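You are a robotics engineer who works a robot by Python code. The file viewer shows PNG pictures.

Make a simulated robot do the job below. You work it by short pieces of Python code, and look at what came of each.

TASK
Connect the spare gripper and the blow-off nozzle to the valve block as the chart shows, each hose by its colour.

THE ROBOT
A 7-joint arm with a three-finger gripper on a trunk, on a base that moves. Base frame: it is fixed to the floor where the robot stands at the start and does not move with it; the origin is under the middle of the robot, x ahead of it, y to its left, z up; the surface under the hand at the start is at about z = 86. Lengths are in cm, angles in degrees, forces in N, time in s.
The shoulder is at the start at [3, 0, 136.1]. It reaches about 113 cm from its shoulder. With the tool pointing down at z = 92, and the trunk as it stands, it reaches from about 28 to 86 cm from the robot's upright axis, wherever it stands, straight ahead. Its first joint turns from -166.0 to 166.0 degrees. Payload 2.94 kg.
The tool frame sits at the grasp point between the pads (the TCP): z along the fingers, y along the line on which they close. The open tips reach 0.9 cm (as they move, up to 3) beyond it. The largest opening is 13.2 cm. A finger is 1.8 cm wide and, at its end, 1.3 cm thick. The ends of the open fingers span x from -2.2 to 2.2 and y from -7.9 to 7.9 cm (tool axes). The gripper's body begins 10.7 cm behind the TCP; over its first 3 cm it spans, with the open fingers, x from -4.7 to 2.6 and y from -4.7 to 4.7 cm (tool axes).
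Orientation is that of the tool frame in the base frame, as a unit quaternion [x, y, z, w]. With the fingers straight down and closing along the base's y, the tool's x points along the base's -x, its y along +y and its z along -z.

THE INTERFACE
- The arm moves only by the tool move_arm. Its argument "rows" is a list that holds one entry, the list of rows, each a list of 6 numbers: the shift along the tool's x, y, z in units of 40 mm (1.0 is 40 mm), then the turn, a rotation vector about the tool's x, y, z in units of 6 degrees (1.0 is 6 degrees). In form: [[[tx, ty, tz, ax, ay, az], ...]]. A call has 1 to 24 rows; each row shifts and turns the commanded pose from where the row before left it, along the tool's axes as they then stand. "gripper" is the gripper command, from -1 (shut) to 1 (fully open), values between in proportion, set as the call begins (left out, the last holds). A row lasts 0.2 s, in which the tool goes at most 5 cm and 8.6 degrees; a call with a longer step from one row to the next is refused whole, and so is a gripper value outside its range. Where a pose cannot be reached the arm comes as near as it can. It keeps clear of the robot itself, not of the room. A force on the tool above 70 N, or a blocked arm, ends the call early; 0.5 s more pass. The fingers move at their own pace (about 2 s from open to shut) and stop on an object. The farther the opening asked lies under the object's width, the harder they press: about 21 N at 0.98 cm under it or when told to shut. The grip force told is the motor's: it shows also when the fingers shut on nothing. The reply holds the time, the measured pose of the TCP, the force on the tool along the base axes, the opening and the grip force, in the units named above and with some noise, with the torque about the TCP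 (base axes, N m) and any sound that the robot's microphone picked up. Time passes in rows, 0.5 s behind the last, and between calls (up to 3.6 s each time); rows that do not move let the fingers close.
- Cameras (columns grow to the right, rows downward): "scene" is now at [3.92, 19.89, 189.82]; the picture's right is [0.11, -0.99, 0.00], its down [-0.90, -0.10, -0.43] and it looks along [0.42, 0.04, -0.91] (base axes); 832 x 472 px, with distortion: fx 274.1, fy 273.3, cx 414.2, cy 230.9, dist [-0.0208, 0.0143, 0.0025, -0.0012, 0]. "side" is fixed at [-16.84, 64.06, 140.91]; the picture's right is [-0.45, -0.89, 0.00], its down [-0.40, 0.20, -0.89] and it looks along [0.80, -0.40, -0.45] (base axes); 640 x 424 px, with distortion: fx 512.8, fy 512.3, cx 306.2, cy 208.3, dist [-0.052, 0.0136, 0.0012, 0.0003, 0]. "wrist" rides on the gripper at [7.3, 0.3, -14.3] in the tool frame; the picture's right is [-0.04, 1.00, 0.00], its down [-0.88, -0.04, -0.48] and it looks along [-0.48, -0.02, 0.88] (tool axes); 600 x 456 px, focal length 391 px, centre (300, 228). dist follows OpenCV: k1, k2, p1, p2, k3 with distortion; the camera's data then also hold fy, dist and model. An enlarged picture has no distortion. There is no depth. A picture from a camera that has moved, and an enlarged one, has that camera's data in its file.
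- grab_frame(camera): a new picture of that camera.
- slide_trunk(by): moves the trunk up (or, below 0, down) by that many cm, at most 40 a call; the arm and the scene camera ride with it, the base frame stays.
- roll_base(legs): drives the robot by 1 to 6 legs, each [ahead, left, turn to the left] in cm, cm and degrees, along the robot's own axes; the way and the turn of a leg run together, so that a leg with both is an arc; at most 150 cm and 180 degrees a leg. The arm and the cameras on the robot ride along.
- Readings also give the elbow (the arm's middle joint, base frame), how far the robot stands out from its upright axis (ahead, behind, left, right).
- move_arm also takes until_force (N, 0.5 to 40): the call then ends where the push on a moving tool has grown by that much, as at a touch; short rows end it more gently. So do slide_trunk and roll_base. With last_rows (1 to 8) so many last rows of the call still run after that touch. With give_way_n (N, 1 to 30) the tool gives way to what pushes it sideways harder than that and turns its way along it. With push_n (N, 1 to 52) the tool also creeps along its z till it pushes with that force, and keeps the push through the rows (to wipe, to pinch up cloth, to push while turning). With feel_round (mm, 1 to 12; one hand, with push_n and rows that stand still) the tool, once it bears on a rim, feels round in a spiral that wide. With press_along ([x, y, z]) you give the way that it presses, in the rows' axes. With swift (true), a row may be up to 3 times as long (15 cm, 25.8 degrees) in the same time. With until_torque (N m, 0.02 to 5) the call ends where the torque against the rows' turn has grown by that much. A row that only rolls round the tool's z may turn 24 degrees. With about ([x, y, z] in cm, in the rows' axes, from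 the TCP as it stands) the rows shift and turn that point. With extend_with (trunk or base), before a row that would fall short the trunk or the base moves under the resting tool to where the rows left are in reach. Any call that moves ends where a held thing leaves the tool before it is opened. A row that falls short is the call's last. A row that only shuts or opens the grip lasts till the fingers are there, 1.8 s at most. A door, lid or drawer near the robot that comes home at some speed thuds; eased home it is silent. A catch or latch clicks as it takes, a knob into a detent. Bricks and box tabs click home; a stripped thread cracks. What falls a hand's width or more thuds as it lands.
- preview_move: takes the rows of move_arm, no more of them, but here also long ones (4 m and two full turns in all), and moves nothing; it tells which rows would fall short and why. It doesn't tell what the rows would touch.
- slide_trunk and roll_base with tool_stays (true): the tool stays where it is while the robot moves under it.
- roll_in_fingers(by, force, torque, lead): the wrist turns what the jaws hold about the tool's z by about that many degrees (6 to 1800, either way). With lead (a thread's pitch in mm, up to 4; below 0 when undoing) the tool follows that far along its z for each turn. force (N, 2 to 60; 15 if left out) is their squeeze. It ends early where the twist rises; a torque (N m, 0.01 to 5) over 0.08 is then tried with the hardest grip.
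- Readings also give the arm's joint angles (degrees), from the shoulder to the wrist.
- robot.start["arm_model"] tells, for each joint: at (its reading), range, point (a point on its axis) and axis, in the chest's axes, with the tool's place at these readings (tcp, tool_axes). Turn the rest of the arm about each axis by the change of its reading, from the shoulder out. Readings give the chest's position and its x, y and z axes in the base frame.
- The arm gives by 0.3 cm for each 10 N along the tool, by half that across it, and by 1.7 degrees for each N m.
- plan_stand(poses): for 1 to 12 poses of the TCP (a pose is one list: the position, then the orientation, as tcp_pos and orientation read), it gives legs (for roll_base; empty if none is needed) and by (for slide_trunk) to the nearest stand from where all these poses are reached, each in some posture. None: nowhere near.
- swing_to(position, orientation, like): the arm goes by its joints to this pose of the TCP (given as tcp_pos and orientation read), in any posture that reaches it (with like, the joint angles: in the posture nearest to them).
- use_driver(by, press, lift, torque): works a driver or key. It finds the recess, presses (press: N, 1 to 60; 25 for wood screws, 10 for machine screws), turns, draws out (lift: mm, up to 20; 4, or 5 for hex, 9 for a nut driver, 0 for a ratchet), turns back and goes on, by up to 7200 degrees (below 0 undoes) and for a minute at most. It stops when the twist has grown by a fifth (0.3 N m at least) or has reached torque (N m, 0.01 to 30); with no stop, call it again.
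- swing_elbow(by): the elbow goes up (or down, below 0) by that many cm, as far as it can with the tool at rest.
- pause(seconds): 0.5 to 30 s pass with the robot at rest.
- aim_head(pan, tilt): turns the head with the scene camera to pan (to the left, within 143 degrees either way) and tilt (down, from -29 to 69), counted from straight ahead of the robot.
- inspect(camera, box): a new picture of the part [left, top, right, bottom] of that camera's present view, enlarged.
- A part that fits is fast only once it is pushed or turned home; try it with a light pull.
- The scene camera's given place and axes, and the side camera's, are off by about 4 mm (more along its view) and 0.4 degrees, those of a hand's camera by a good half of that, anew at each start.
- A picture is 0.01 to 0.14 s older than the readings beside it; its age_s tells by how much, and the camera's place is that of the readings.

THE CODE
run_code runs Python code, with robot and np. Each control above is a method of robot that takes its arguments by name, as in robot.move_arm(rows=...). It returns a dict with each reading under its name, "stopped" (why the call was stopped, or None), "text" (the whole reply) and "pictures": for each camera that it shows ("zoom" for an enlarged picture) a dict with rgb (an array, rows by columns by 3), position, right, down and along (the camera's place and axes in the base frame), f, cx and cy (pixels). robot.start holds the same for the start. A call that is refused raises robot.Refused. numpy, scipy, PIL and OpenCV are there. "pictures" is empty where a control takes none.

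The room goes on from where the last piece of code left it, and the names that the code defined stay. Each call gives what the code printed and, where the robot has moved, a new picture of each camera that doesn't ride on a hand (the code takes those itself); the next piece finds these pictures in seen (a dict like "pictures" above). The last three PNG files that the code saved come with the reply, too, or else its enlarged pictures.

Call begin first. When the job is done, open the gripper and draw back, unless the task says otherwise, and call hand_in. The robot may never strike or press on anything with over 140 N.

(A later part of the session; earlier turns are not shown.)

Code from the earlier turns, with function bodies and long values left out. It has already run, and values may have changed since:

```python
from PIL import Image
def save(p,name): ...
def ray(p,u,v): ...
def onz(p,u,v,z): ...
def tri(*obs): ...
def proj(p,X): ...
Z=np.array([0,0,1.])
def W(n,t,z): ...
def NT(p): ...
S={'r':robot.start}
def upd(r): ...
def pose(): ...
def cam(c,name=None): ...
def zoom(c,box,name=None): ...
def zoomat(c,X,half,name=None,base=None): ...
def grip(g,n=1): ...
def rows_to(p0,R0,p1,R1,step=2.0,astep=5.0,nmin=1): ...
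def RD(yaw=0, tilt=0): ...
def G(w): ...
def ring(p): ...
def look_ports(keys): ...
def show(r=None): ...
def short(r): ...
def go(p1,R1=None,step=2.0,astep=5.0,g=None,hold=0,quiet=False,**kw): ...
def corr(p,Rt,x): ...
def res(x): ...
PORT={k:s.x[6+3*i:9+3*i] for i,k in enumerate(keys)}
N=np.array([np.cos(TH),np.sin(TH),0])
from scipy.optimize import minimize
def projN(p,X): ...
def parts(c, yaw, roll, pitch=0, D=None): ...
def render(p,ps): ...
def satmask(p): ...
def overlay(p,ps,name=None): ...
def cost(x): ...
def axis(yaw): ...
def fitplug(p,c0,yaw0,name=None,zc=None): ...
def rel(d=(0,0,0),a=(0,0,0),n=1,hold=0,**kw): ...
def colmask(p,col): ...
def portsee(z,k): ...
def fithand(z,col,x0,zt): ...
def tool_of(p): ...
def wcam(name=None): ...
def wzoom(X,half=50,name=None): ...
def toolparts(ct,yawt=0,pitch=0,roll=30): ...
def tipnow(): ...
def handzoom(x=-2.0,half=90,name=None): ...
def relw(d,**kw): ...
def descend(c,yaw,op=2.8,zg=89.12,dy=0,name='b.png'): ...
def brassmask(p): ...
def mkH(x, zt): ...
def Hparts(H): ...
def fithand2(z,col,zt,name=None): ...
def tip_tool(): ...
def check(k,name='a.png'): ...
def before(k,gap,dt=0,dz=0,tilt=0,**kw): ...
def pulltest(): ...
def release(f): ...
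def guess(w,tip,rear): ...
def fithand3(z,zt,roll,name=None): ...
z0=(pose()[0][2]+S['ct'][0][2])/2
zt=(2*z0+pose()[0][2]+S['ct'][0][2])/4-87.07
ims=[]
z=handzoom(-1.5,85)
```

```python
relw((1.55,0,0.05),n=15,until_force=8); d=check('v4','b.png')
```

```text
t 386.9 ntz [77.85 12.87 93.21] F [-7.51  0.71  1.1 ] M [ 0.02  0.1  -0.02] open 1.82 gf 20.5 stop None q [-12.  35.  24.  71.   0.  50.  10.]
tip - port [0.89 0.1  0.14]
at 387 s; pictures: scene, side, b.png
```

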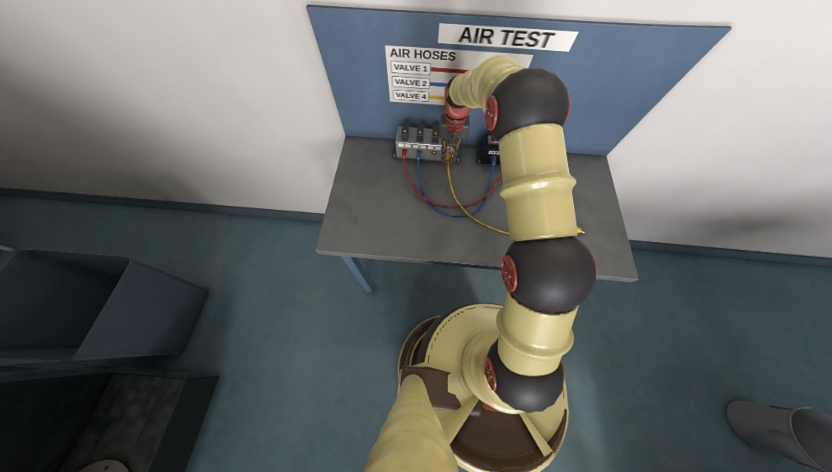

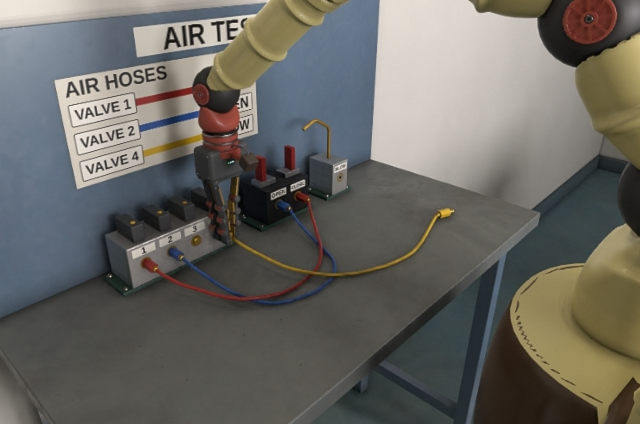

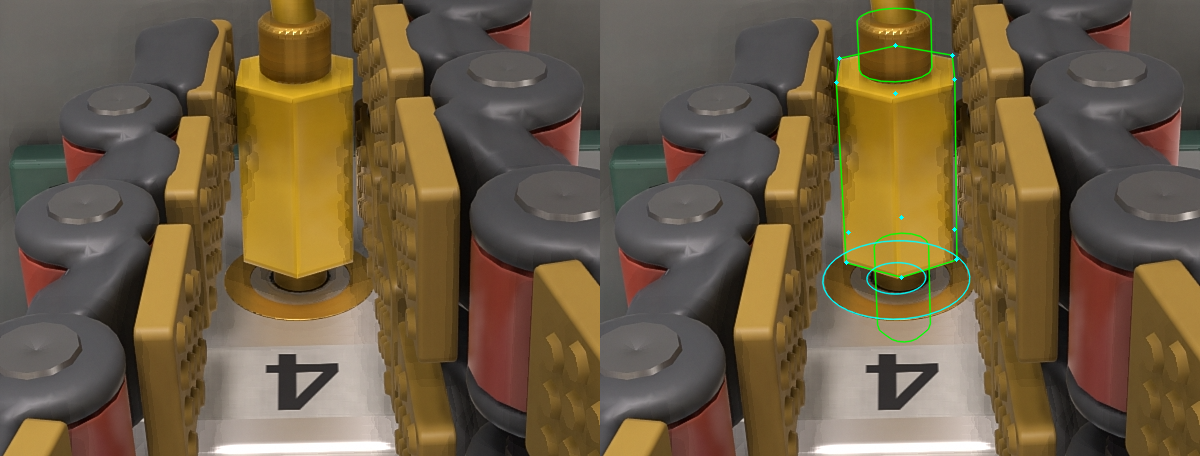

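```python
r=relw((1.1,0,0.25),n=13,until_force=20)
if 'heard' in r:
    f=pulltest(); check('v4','a.png')
    assert f[0]>4
    release(f)
    wzoom(PORT['v4']-N*1.5,80,'b.png')
    go(W(66,-5,103),RD(-40),g=G(5),step=2.5)
    go(W(57,-30,98),RD(-95),step=2.5,hold=3); w=wcam('c.png')
else: check('v4','a.png')
```

```text
t 389.7 ntz [78.4  12.9  93.13] F [-15.62  -0.82  -1.3 ] M [-0.02  0.4   0.01] open 1.82 gf 20.9 stop None q [-12.  37.  23.  69.   0.  52.  10.]
   !! heard : snap
t 391.2 ntz [78.38 12.89 93.1 ] F [-2.07  0.06  0.29] M [-0.01  0.12  0.01] open 1.82 gf 20.3 stop None q [-12.  36.  24.  70.   0.  50.  10.]
t 392.5 ntz [78.35 12.88 93.11] F [ 6.27  1.48 -3.05] M [ 0.04 -0.03  0.04] open 1.82 gf 20.5 stop None q [-12.  35.  24.  71.   0.  49.  10.]
tip - port [ 1.42  0.05 -0.01]
t 393.2 ntz [78.37 12.88 93.12] F [ 1.08  0.35 -1.5 ] M [ 0.01 -0.    0.05] open 1.82 gf 20.7 stop None q [-12.  35.  24.  70.   0.  50.  10.]
t 395.2 ntz [77.15 12.89 93.48] F [ 0.49  0.46 -0.9 ] M [ 0.03 -0.01  0.02] open 3.4 gf 0.1 stop None q [-12.  34.  24.  72.   0.  49.  10.]
t 397.4 ntz [75.07 12.94 99.52] F [ 0.07 -0.1   0.23] M [ 0.03 -0.04  0.  ] open 3.4 gf 0.1 stop None q [-12.  27.  24.  76.  -0.  53.  11.]
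t 399.7 ntz [ 66.06  -4.87 102.83] F [ 0.17  0.47 -0.3 ] M [-0.03  0.    0.04] open 5.01 gf 0.0 stop None q [ 4. 12. 28. 92.  0. 49. 35.]
t 403.7 ntz [ 57.05 -29.99  98.19] F [-0.25 -0.06  0.04] M [-0.02  0.01 -0.02] open 5.01 gf 0.0 stop None q [32. 14. 30. 92.  0. 43. 62.]
at 404 s; pictures: scene, side, a.png, b.png, c.png
```

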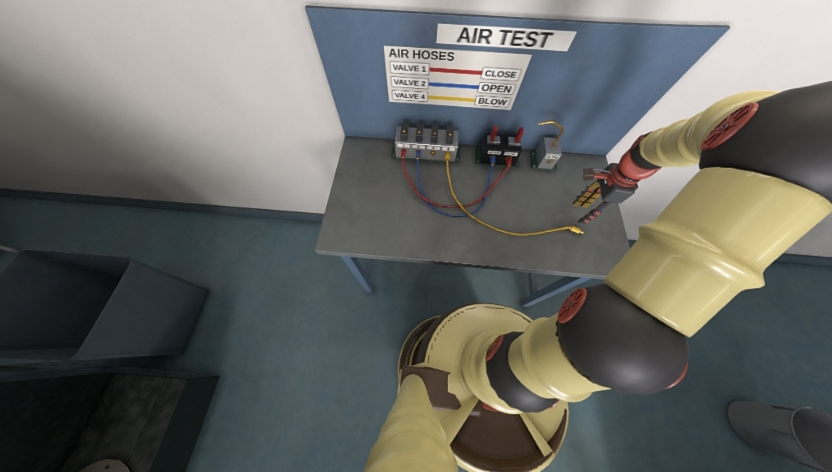

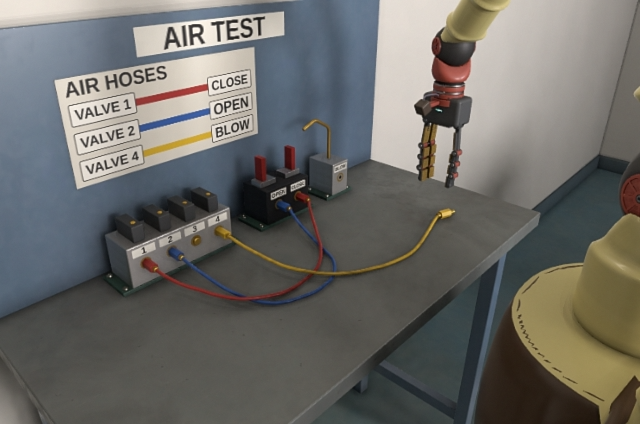

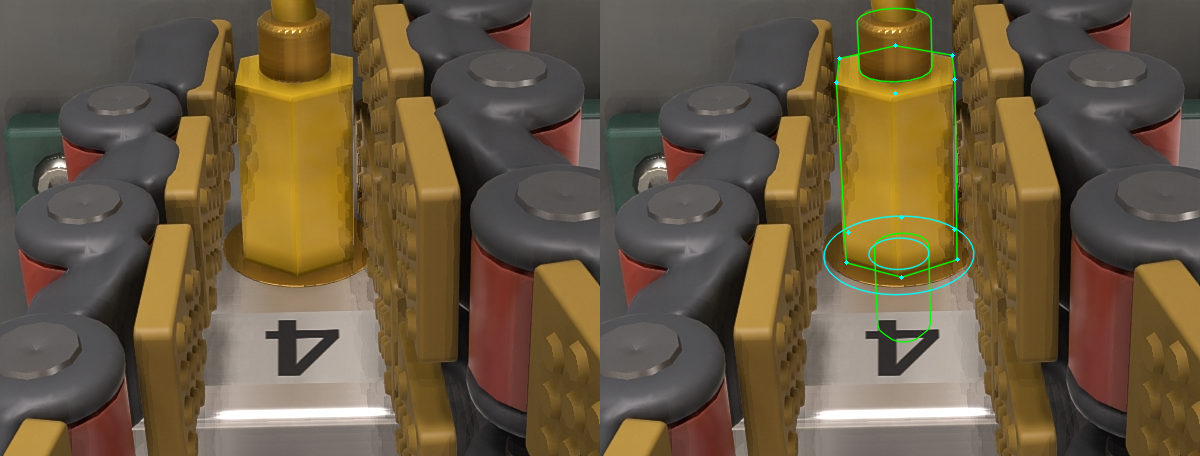

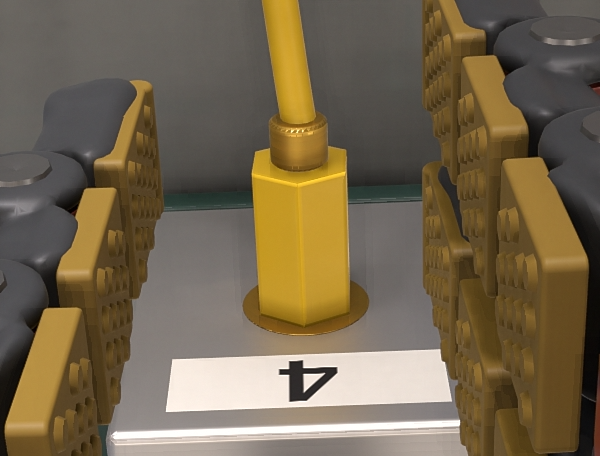

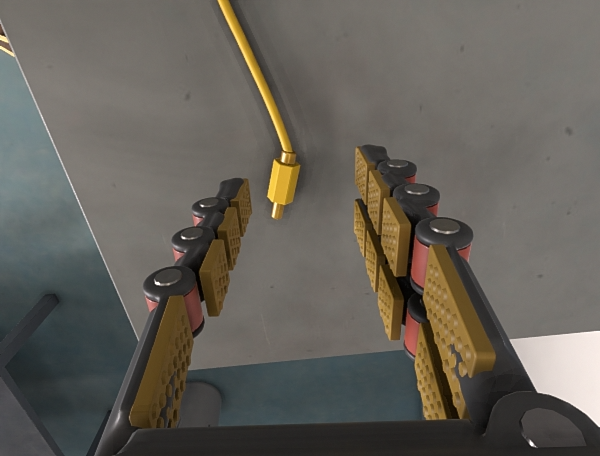

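```python
c,yaw=guess(w,(276,218),(290,153));print(NT(c),yaw)
z=wzoom(c-axis(yaw),60); c,yaw=fitplug(z,NT(c),yaw,'a.png')
c,yaw=descend(c,yaw,3.0,zg=89.2)
zoomat('side',c,30,'c.png')
```

```text
[ 54.93 -33.81  87.  ] -109.95029618473127
plug front [ 54.94 -33.72  86.98] yaw -108.9 roll 5 fit 0.93
t 405.6 ntz [ 55.61 -31.46  91.44] F [ 0.13 -0.11 -0.37] M [ 0.   -0.02 -0.04] open 3.02 gf 0.1 stop None q [34. 18. 34. 92. -0. 36. 74.]
plug front [ 54.95 -33.75  86.97] yaw -109.0 roll 64 fit 0.93
t 407.4 ntz [ 55.8  -31.35  89.3 ] F [-0.25 -0.61  0.49] M [-0.02 -0.02 -0.03] open 3.02 gf 0.1 stop None q [33. 20. 35. 91. -0. 34. 75.]
plug front [ 55.02 -33.77  86.98] yaw -109.1 roll 4 fit 0.95
in tool [-2.43 -0.03  2.21] [-1. -0.  0.] cam tcp [ 55.84 -31.48  89.18]
at 407 s; pictures: scene, side, a.png, b.png, c.png
```

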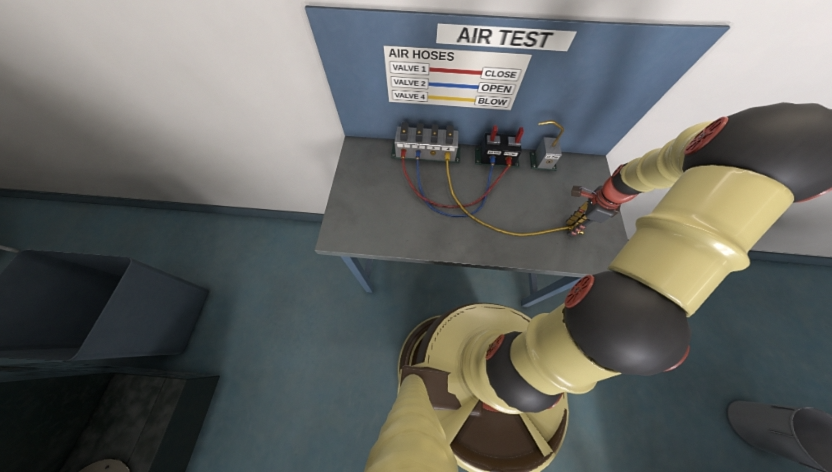

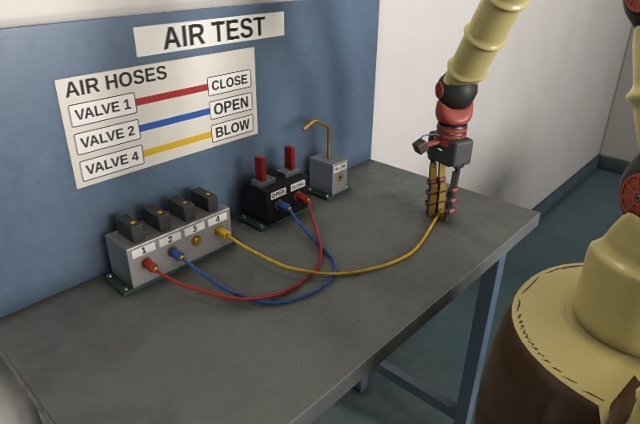

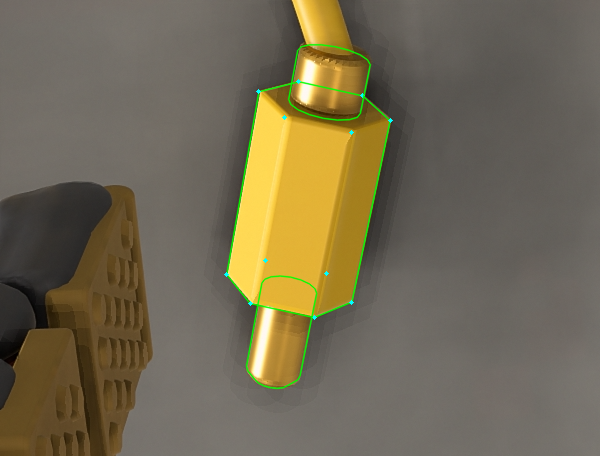

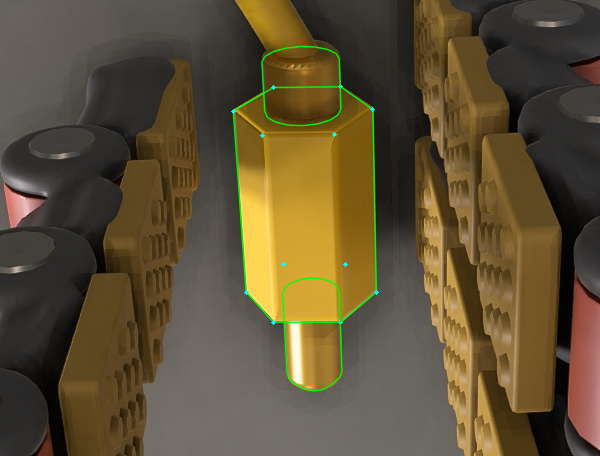

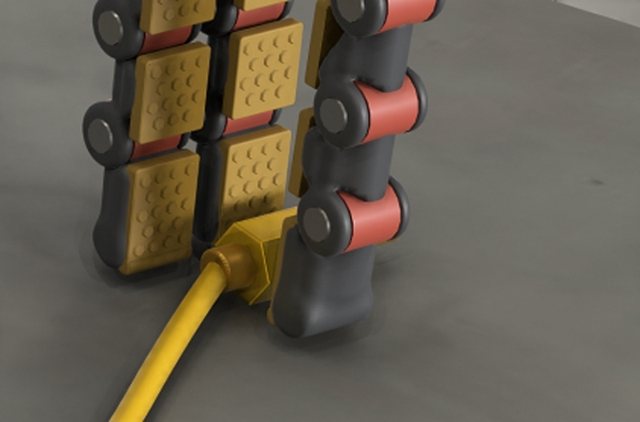

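```python
wcam();z0=(pose()[0][2]+S['ct'][0][2])/2
grip(-1,4);show()
z=handzoom(-1.5,85); zt=(2*z0+pose()[0][2]+S['ct'][0][2])/4-87.07; print(zt)
H=fithand3(z,zt,4)
go(pose()[0]+Z*3.5,step=0.8)
go(W(64,-27,93.5),RD(-55),step=1,astep=4)
go(W(71,-25,93.5),RD(-15),step=1,astep=4)
before('blow',2.0,step=0.8,astep=4,hold=3)
z=handzoom(-1.5,85);H=fithand3(z,zt,4,'a.png')
before('blow',0.45,dz=0.15,step=0.4,hold=3); check('blow','b.png')
zn=zoomat('side',W(82,-24,101),55,'c.png')
```

```text
t 409.0 ntz [ 55.9  -31.48  89.28] F [-0.19  0.19 -0.01] M [-0.02 -0.02  0.02] open 1.85 gf 21.4 stop None q [34. 20. 34. 91.  0. 35. 74.]
2.1917024002469248
{'c': array([-2.29, -0.01,  2.13]), 'yaw': -0.7000000000000001, 'roll': 4.0, 'pitch': np.float64(2.2352682352066044)}
t 410.4 ntz [ 55.71 -31.56  92.9 ] F [0.03 0.09 0.2 ] M [-0.03 -0.02  0.01] open 1.85 gf 21.0 stop None q [34. 17. 33. 92.  0. 38. 74.]
t 413.6 ntz [ 63.99 -26.87  93.36] F [-0.41  0.04 -0.3 ] M [-0.01  0.    0.02] open 1.85 gf 20.5 stop None q [26. 22. 30. 85.  0. 42. 28.]
t 416.3 ntz [ 71.   -25.    93.57] F [-0.54 -0.02  0.  ] M [-0.   -0.03  0.01] open 1.85 gf 21.3 stop None q [21. 30. 27. 76. -0. 47. -7.]
t 418.2 ntz [ 75.   -24.77  93.24] F [ 0.04 -0.03 -0.58] M [ 0.01 -0.    0.01] open 1.85 gf 21.3 stop None q [ 20.  35.  24.  70.   0.  50. -22.]
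{'c': array([-2.29, -0.01,  2.12]), 'yaw': -0.7000000000000001, 'roll': 4.0, 'pitch': np.float64(2.592067718505859)}
t 419.7 ntz [ 76.61 -24.61  93.35] F [ 0.17 -0.07 -0.22] M [ 0.02  0.02 -0.01] open 1.85 gf 20.8 stop None q [ 19.  37.  23.  67.   0.  52. -21.]
tip - port [-0.45 -0.01  0.03]
at 420 s; pictures: scene, side, a.png, b.png, c.png
```

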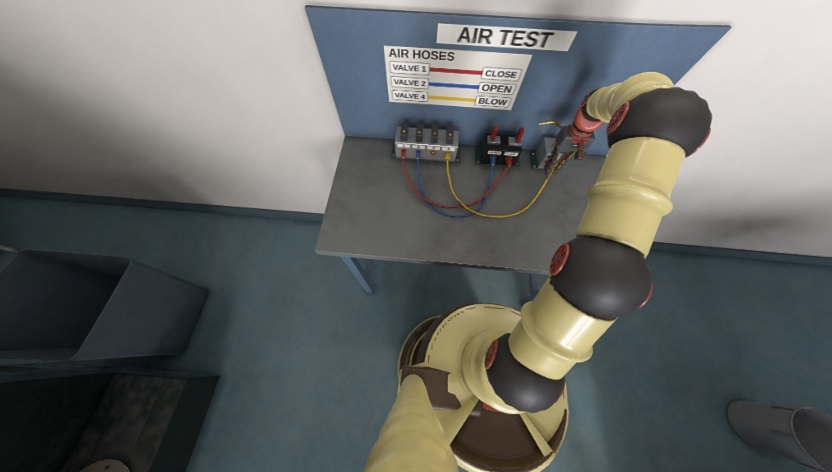

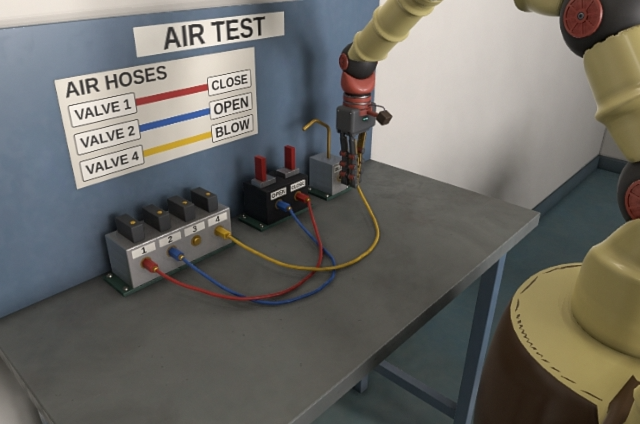

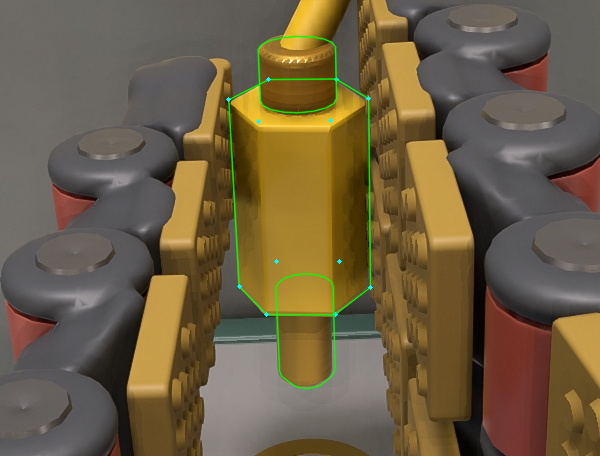

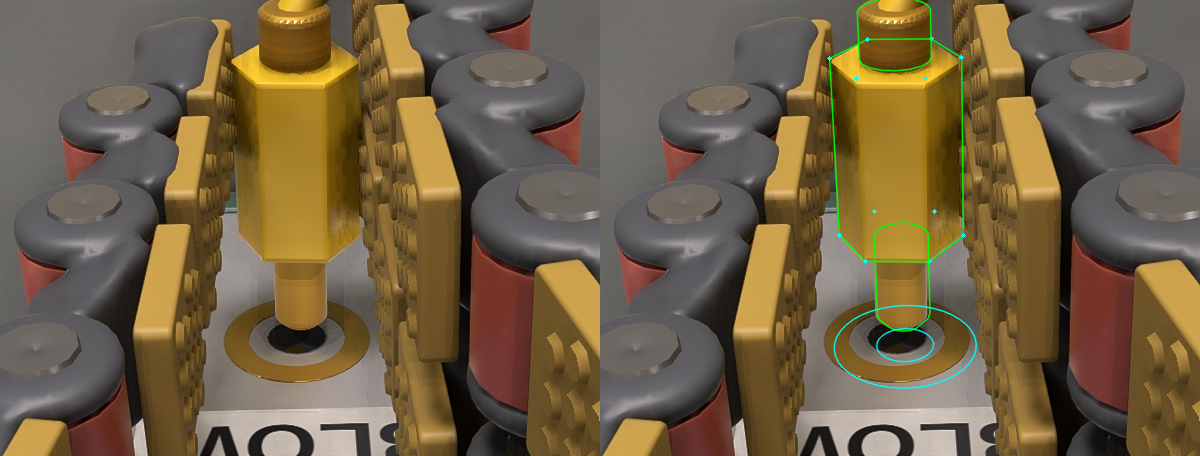

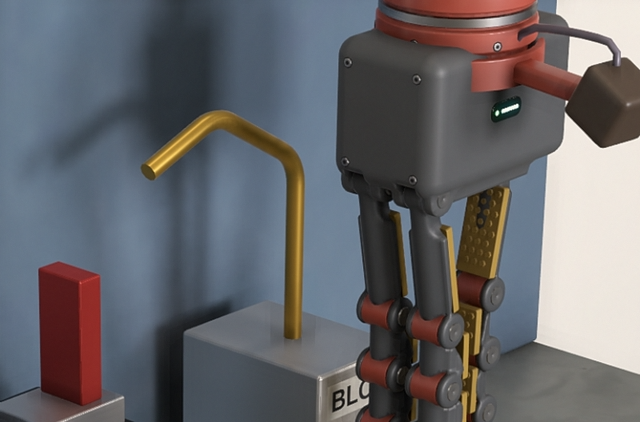

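```python
relw((0.05,-0.08,0.02),hold=2); check('blow','a.png')
relw((1.6,0,0.05),n=16,until_force=8); d=check('blow','b.png')
zn=zoomat('side',W(82,-24,101),55,'c.png')
```

```text
t 420.4 ntz [ 76.68 -24.81  93.34] F [-0.07  0.12  0.05] M [0.02 0.   0.01] open 1.85 gf 20.5 stop None q [ 19.  37.  23.  67.   0.  52. -21.]
tip - port [-0.45 -0.01  0.08]
t 424.0 ntz [ 77.95 -24.69  93.27] F [-7.86 -0.55  1.6 ] M [-0.01  0.13 -0.03] open 1.85 gf 21.4 stop None q [ 19.  40.  22.  64.  -0.  54. -20.]
tip - port [ 0.85  0.14 -0.09]
at 424 s; pictures: scene, side, a.png, b.png, c.png
```

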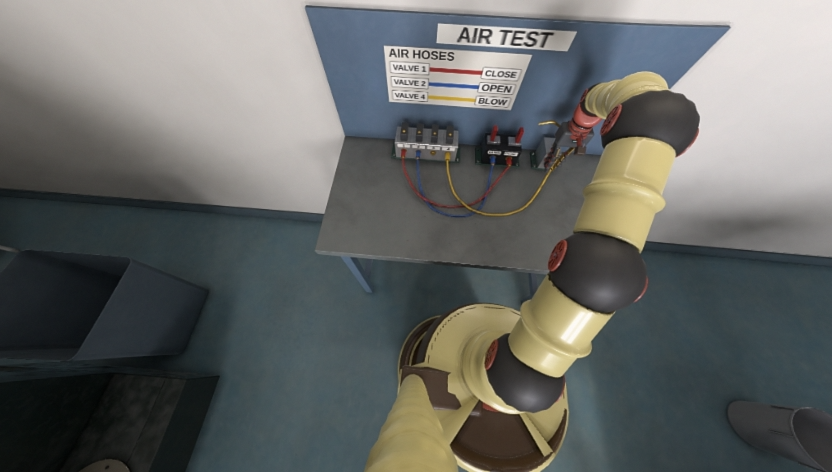

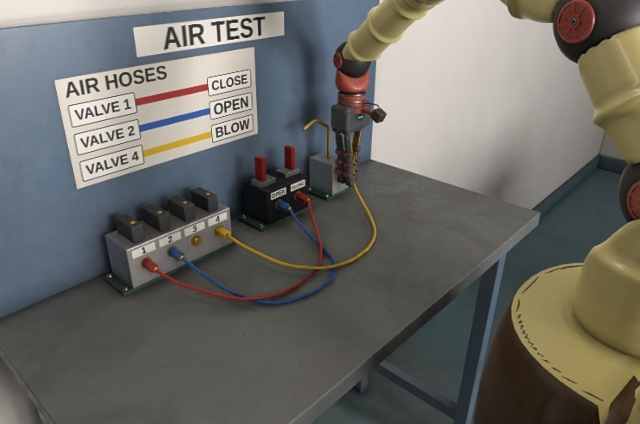

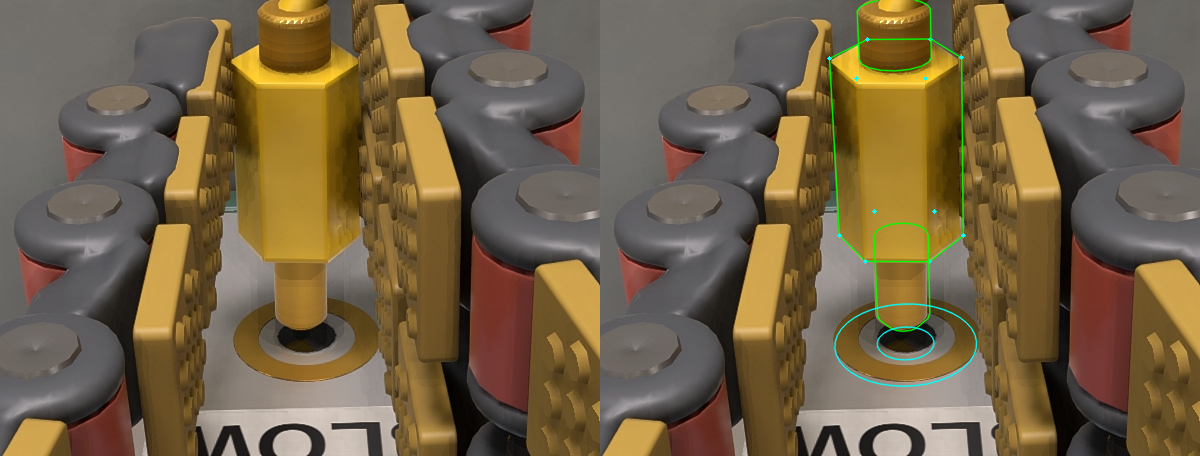

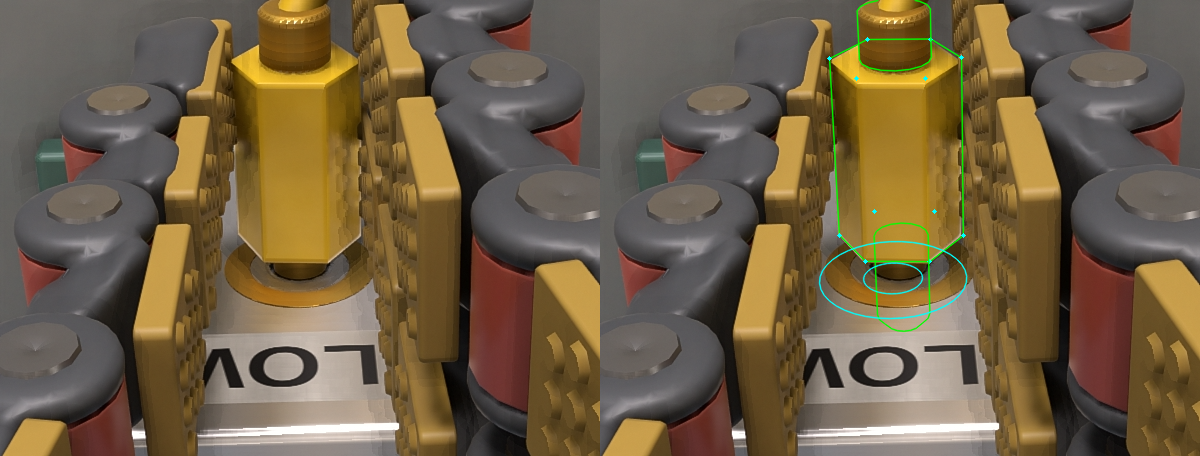

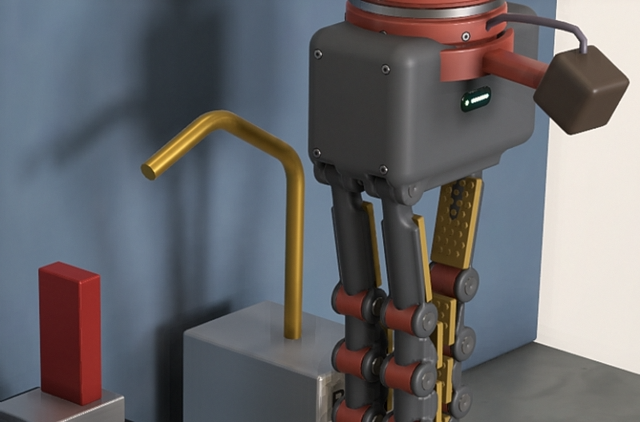

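```python
r=relw((1.1,0,0.27),n=13,until_force=20)
if 'heard' in r:
    f=pulltest()
check('blow','a.png')
```

```text
t 426.8 ntz [ 78.49 -24.66  93.39] F [-17.09  -0.18   1.  ] M [-0.    0.35  0.04] open 1.85 gf 20.8 stop None q [ 19.  42.  21.  62.  -0.  56. -20.]
   !! heard : snap
t 428.3 ntz [ 78.49 -24.74  93.21] F [-2.7   0.15  0.9 ] M [0.03 0.09 0.  ] open 1.85 gf 20.9 stop None q [ 19.  41.  22.  63.  -0.  55. -21.]
t 429.6 ntz [ 78.47 -24.74  93.19] F [ 4.23  0.28 -1.65] M [-0.01 -0.03  0.02] open 1.85 gf 21.0 stop None q [ 19.  40.  22.  64.   0.  54. -21.]
t 430.7 ntz [ 78.44 -24.74  93.17] F [ 7.54  0.98 -0.44] M [ 0.02 -0.16  0.02] open 1.85 gf 20.3 stop None q [ 19.  40.  22.  64.   0.  53. -21.]
tip - port [ 1.39  0.15 -0.03]
at 431 s; pictures: scene, side, a.png
```

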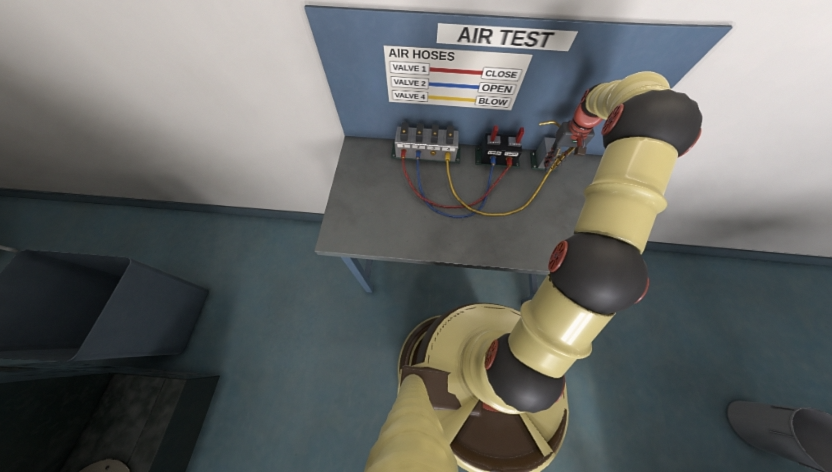

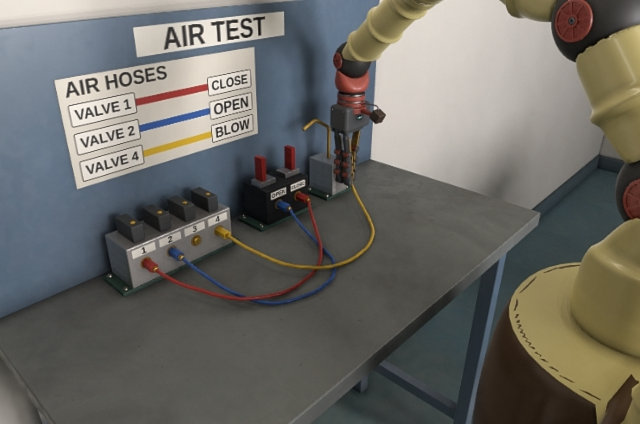

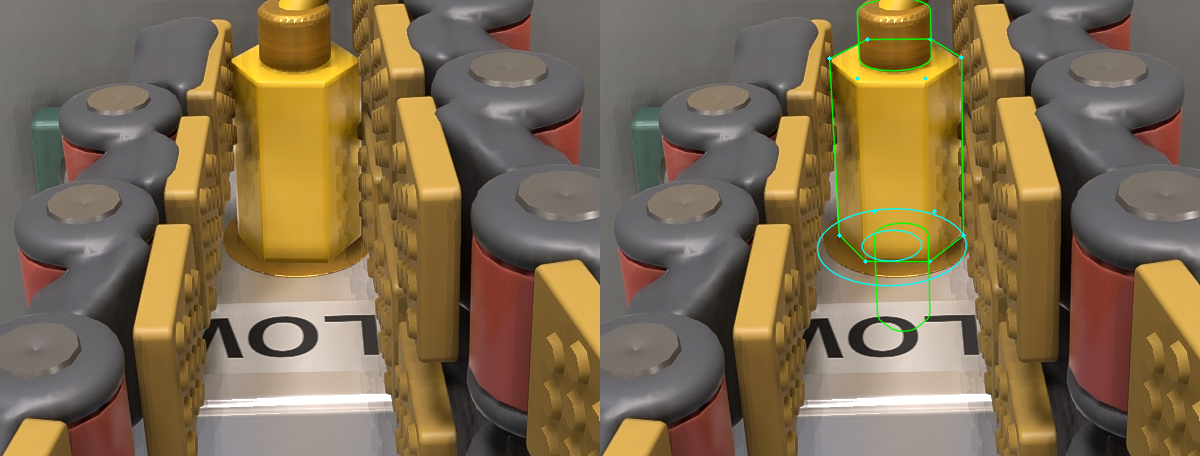

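```python
release(f)
go(W(66,-22,104),RD(0),g=1,step=2,hold=2)
ims=[wzoom(PORT['blow']-N*1.5,70)['rgb']]
go(W(66,-7,104),RD(0),step=2.5,hold=2,quiet=True); ims.append(wzoom((PORT['open']+PORT['close'])/2-N*1.5,90)['rgb'])
go(W(66,21,104),RD(0),step=2.5,hold=2,quiet=True); ims.append(wzoom((PORT['v1']+PORT['v4'])/2-N*1.5,150)['rgb'])
Image.fromarray(np.hstack([np.rot90(i,2) for i in ims[::-1]])).save('a.png')
go(W(52,-18,118),RD(0),step=2.5,hold=2)
upd(robot.pause(seconds=3))
zoom('side',[50,30,430,320],'b.png'); zoom('scene',[370,30,600,240],'c.png')
```

```text
t 431.4 ntz [ 78.45 -24.74  93.18] F [3.2 1.5 0.2] M [ 0.   -0.05  0.03] open 1.85 gf 20.9 stop None q [ 19.  40.  22.  64.   0.  54. -21.]
t 433.5 ntz [ 77.16 -24.76  93.42] F [-0.81 -0.77  0.1 ] M [-0.02 -0.03  0.02] open 3.4 gf 0.0 stop None q [ 19.  39.  22.  66.  -0.  53. -21.]
t 435.2 ntz [ 75.17 -24.79  99.5 ] F [-0.2  -0.1   0.09] M [-0.01  0.01  0.04] open 3.4 gf 0.1 stop None q [ 20.  32.  22.  70.   0.  56. -21.]
t 437.2 ntz [ 65.96 -21.93 103.98] F [0.03 0.11 0.21] M [-0.04  0.01  0.  ] open 13.18 gf 0.1 stop None q [ 20.  16.  26.  85.  -0.  52. -21.]
t 446.9 ntz [ 52.15 -18.06 118.11] F [-0.2  -0.55  0.17] M [-0.02 -0.    0.01] open 13.18 gf 0.1 stop None q [ 22.  -8.  23. 102.  -0.  63. -23.]
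at 450 s; pictures: scene, side, a.png, b.png, c.png
```

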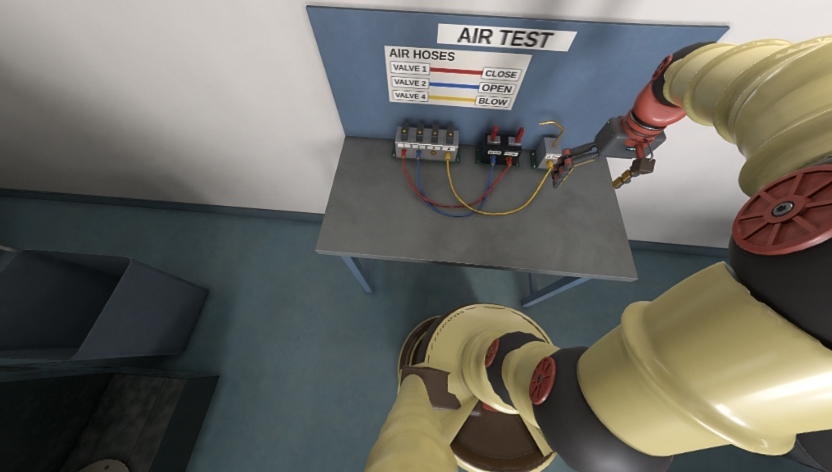

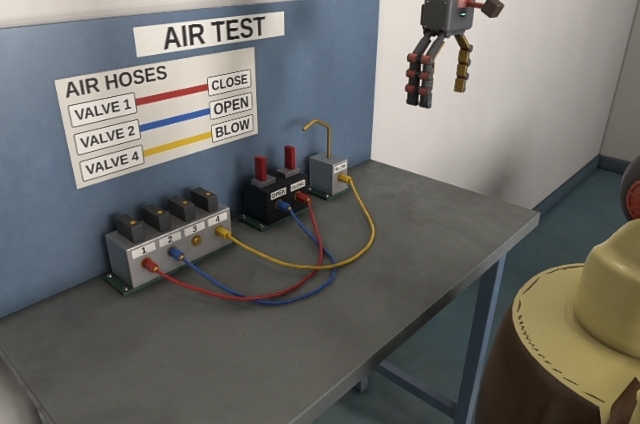

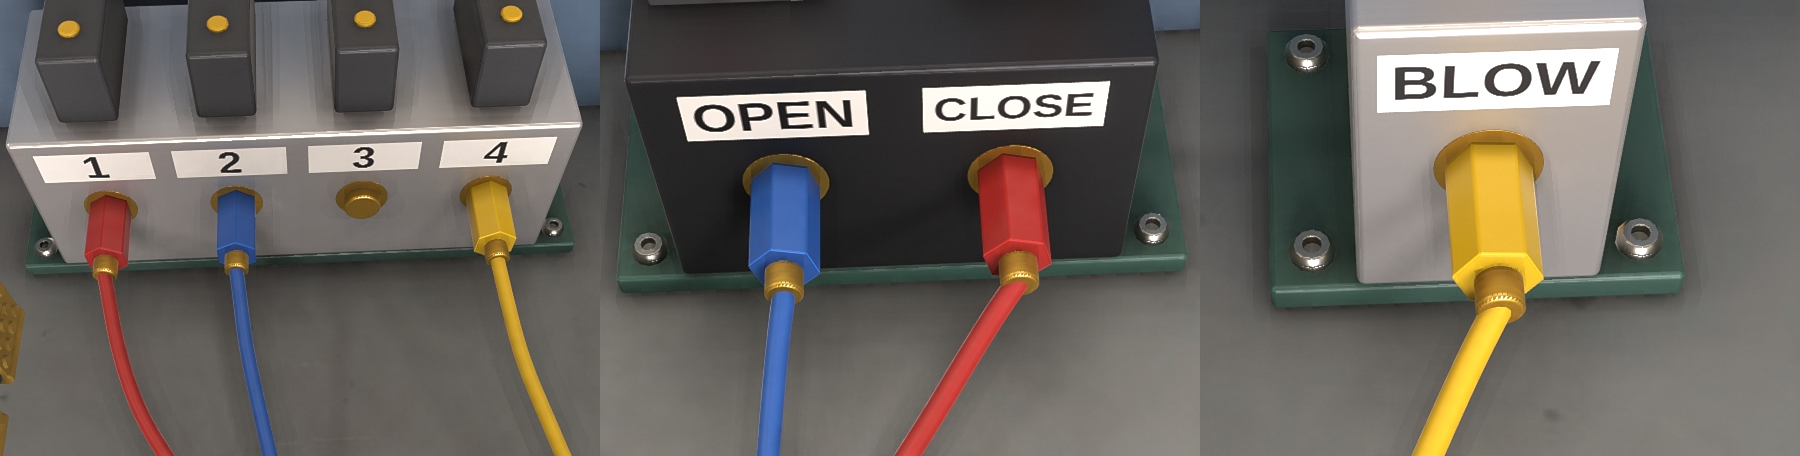

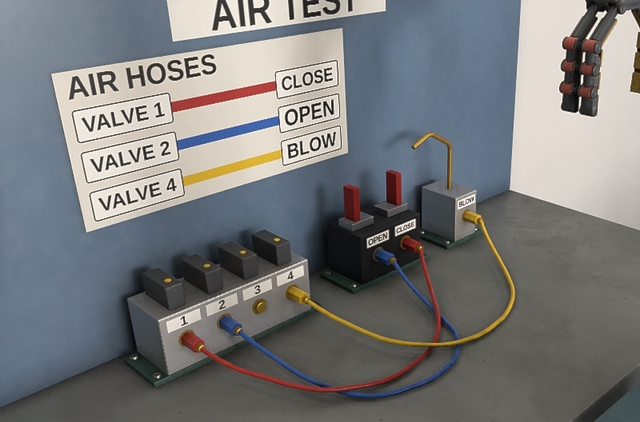

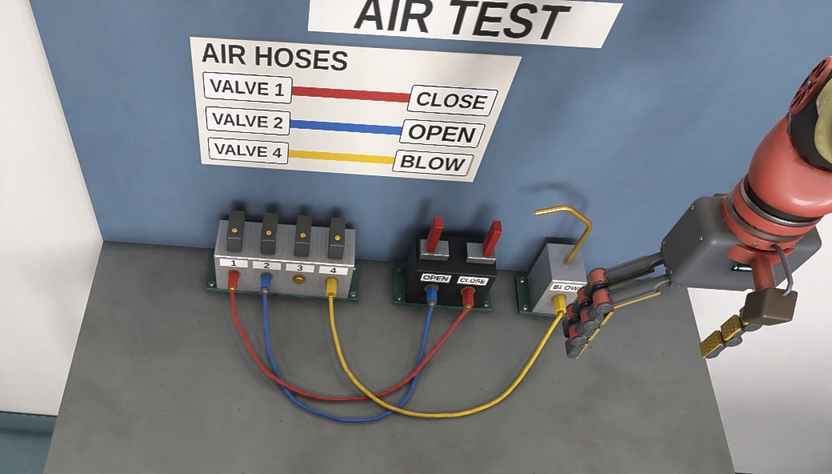

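Request:
hand_in()

```text
Handed in.
```

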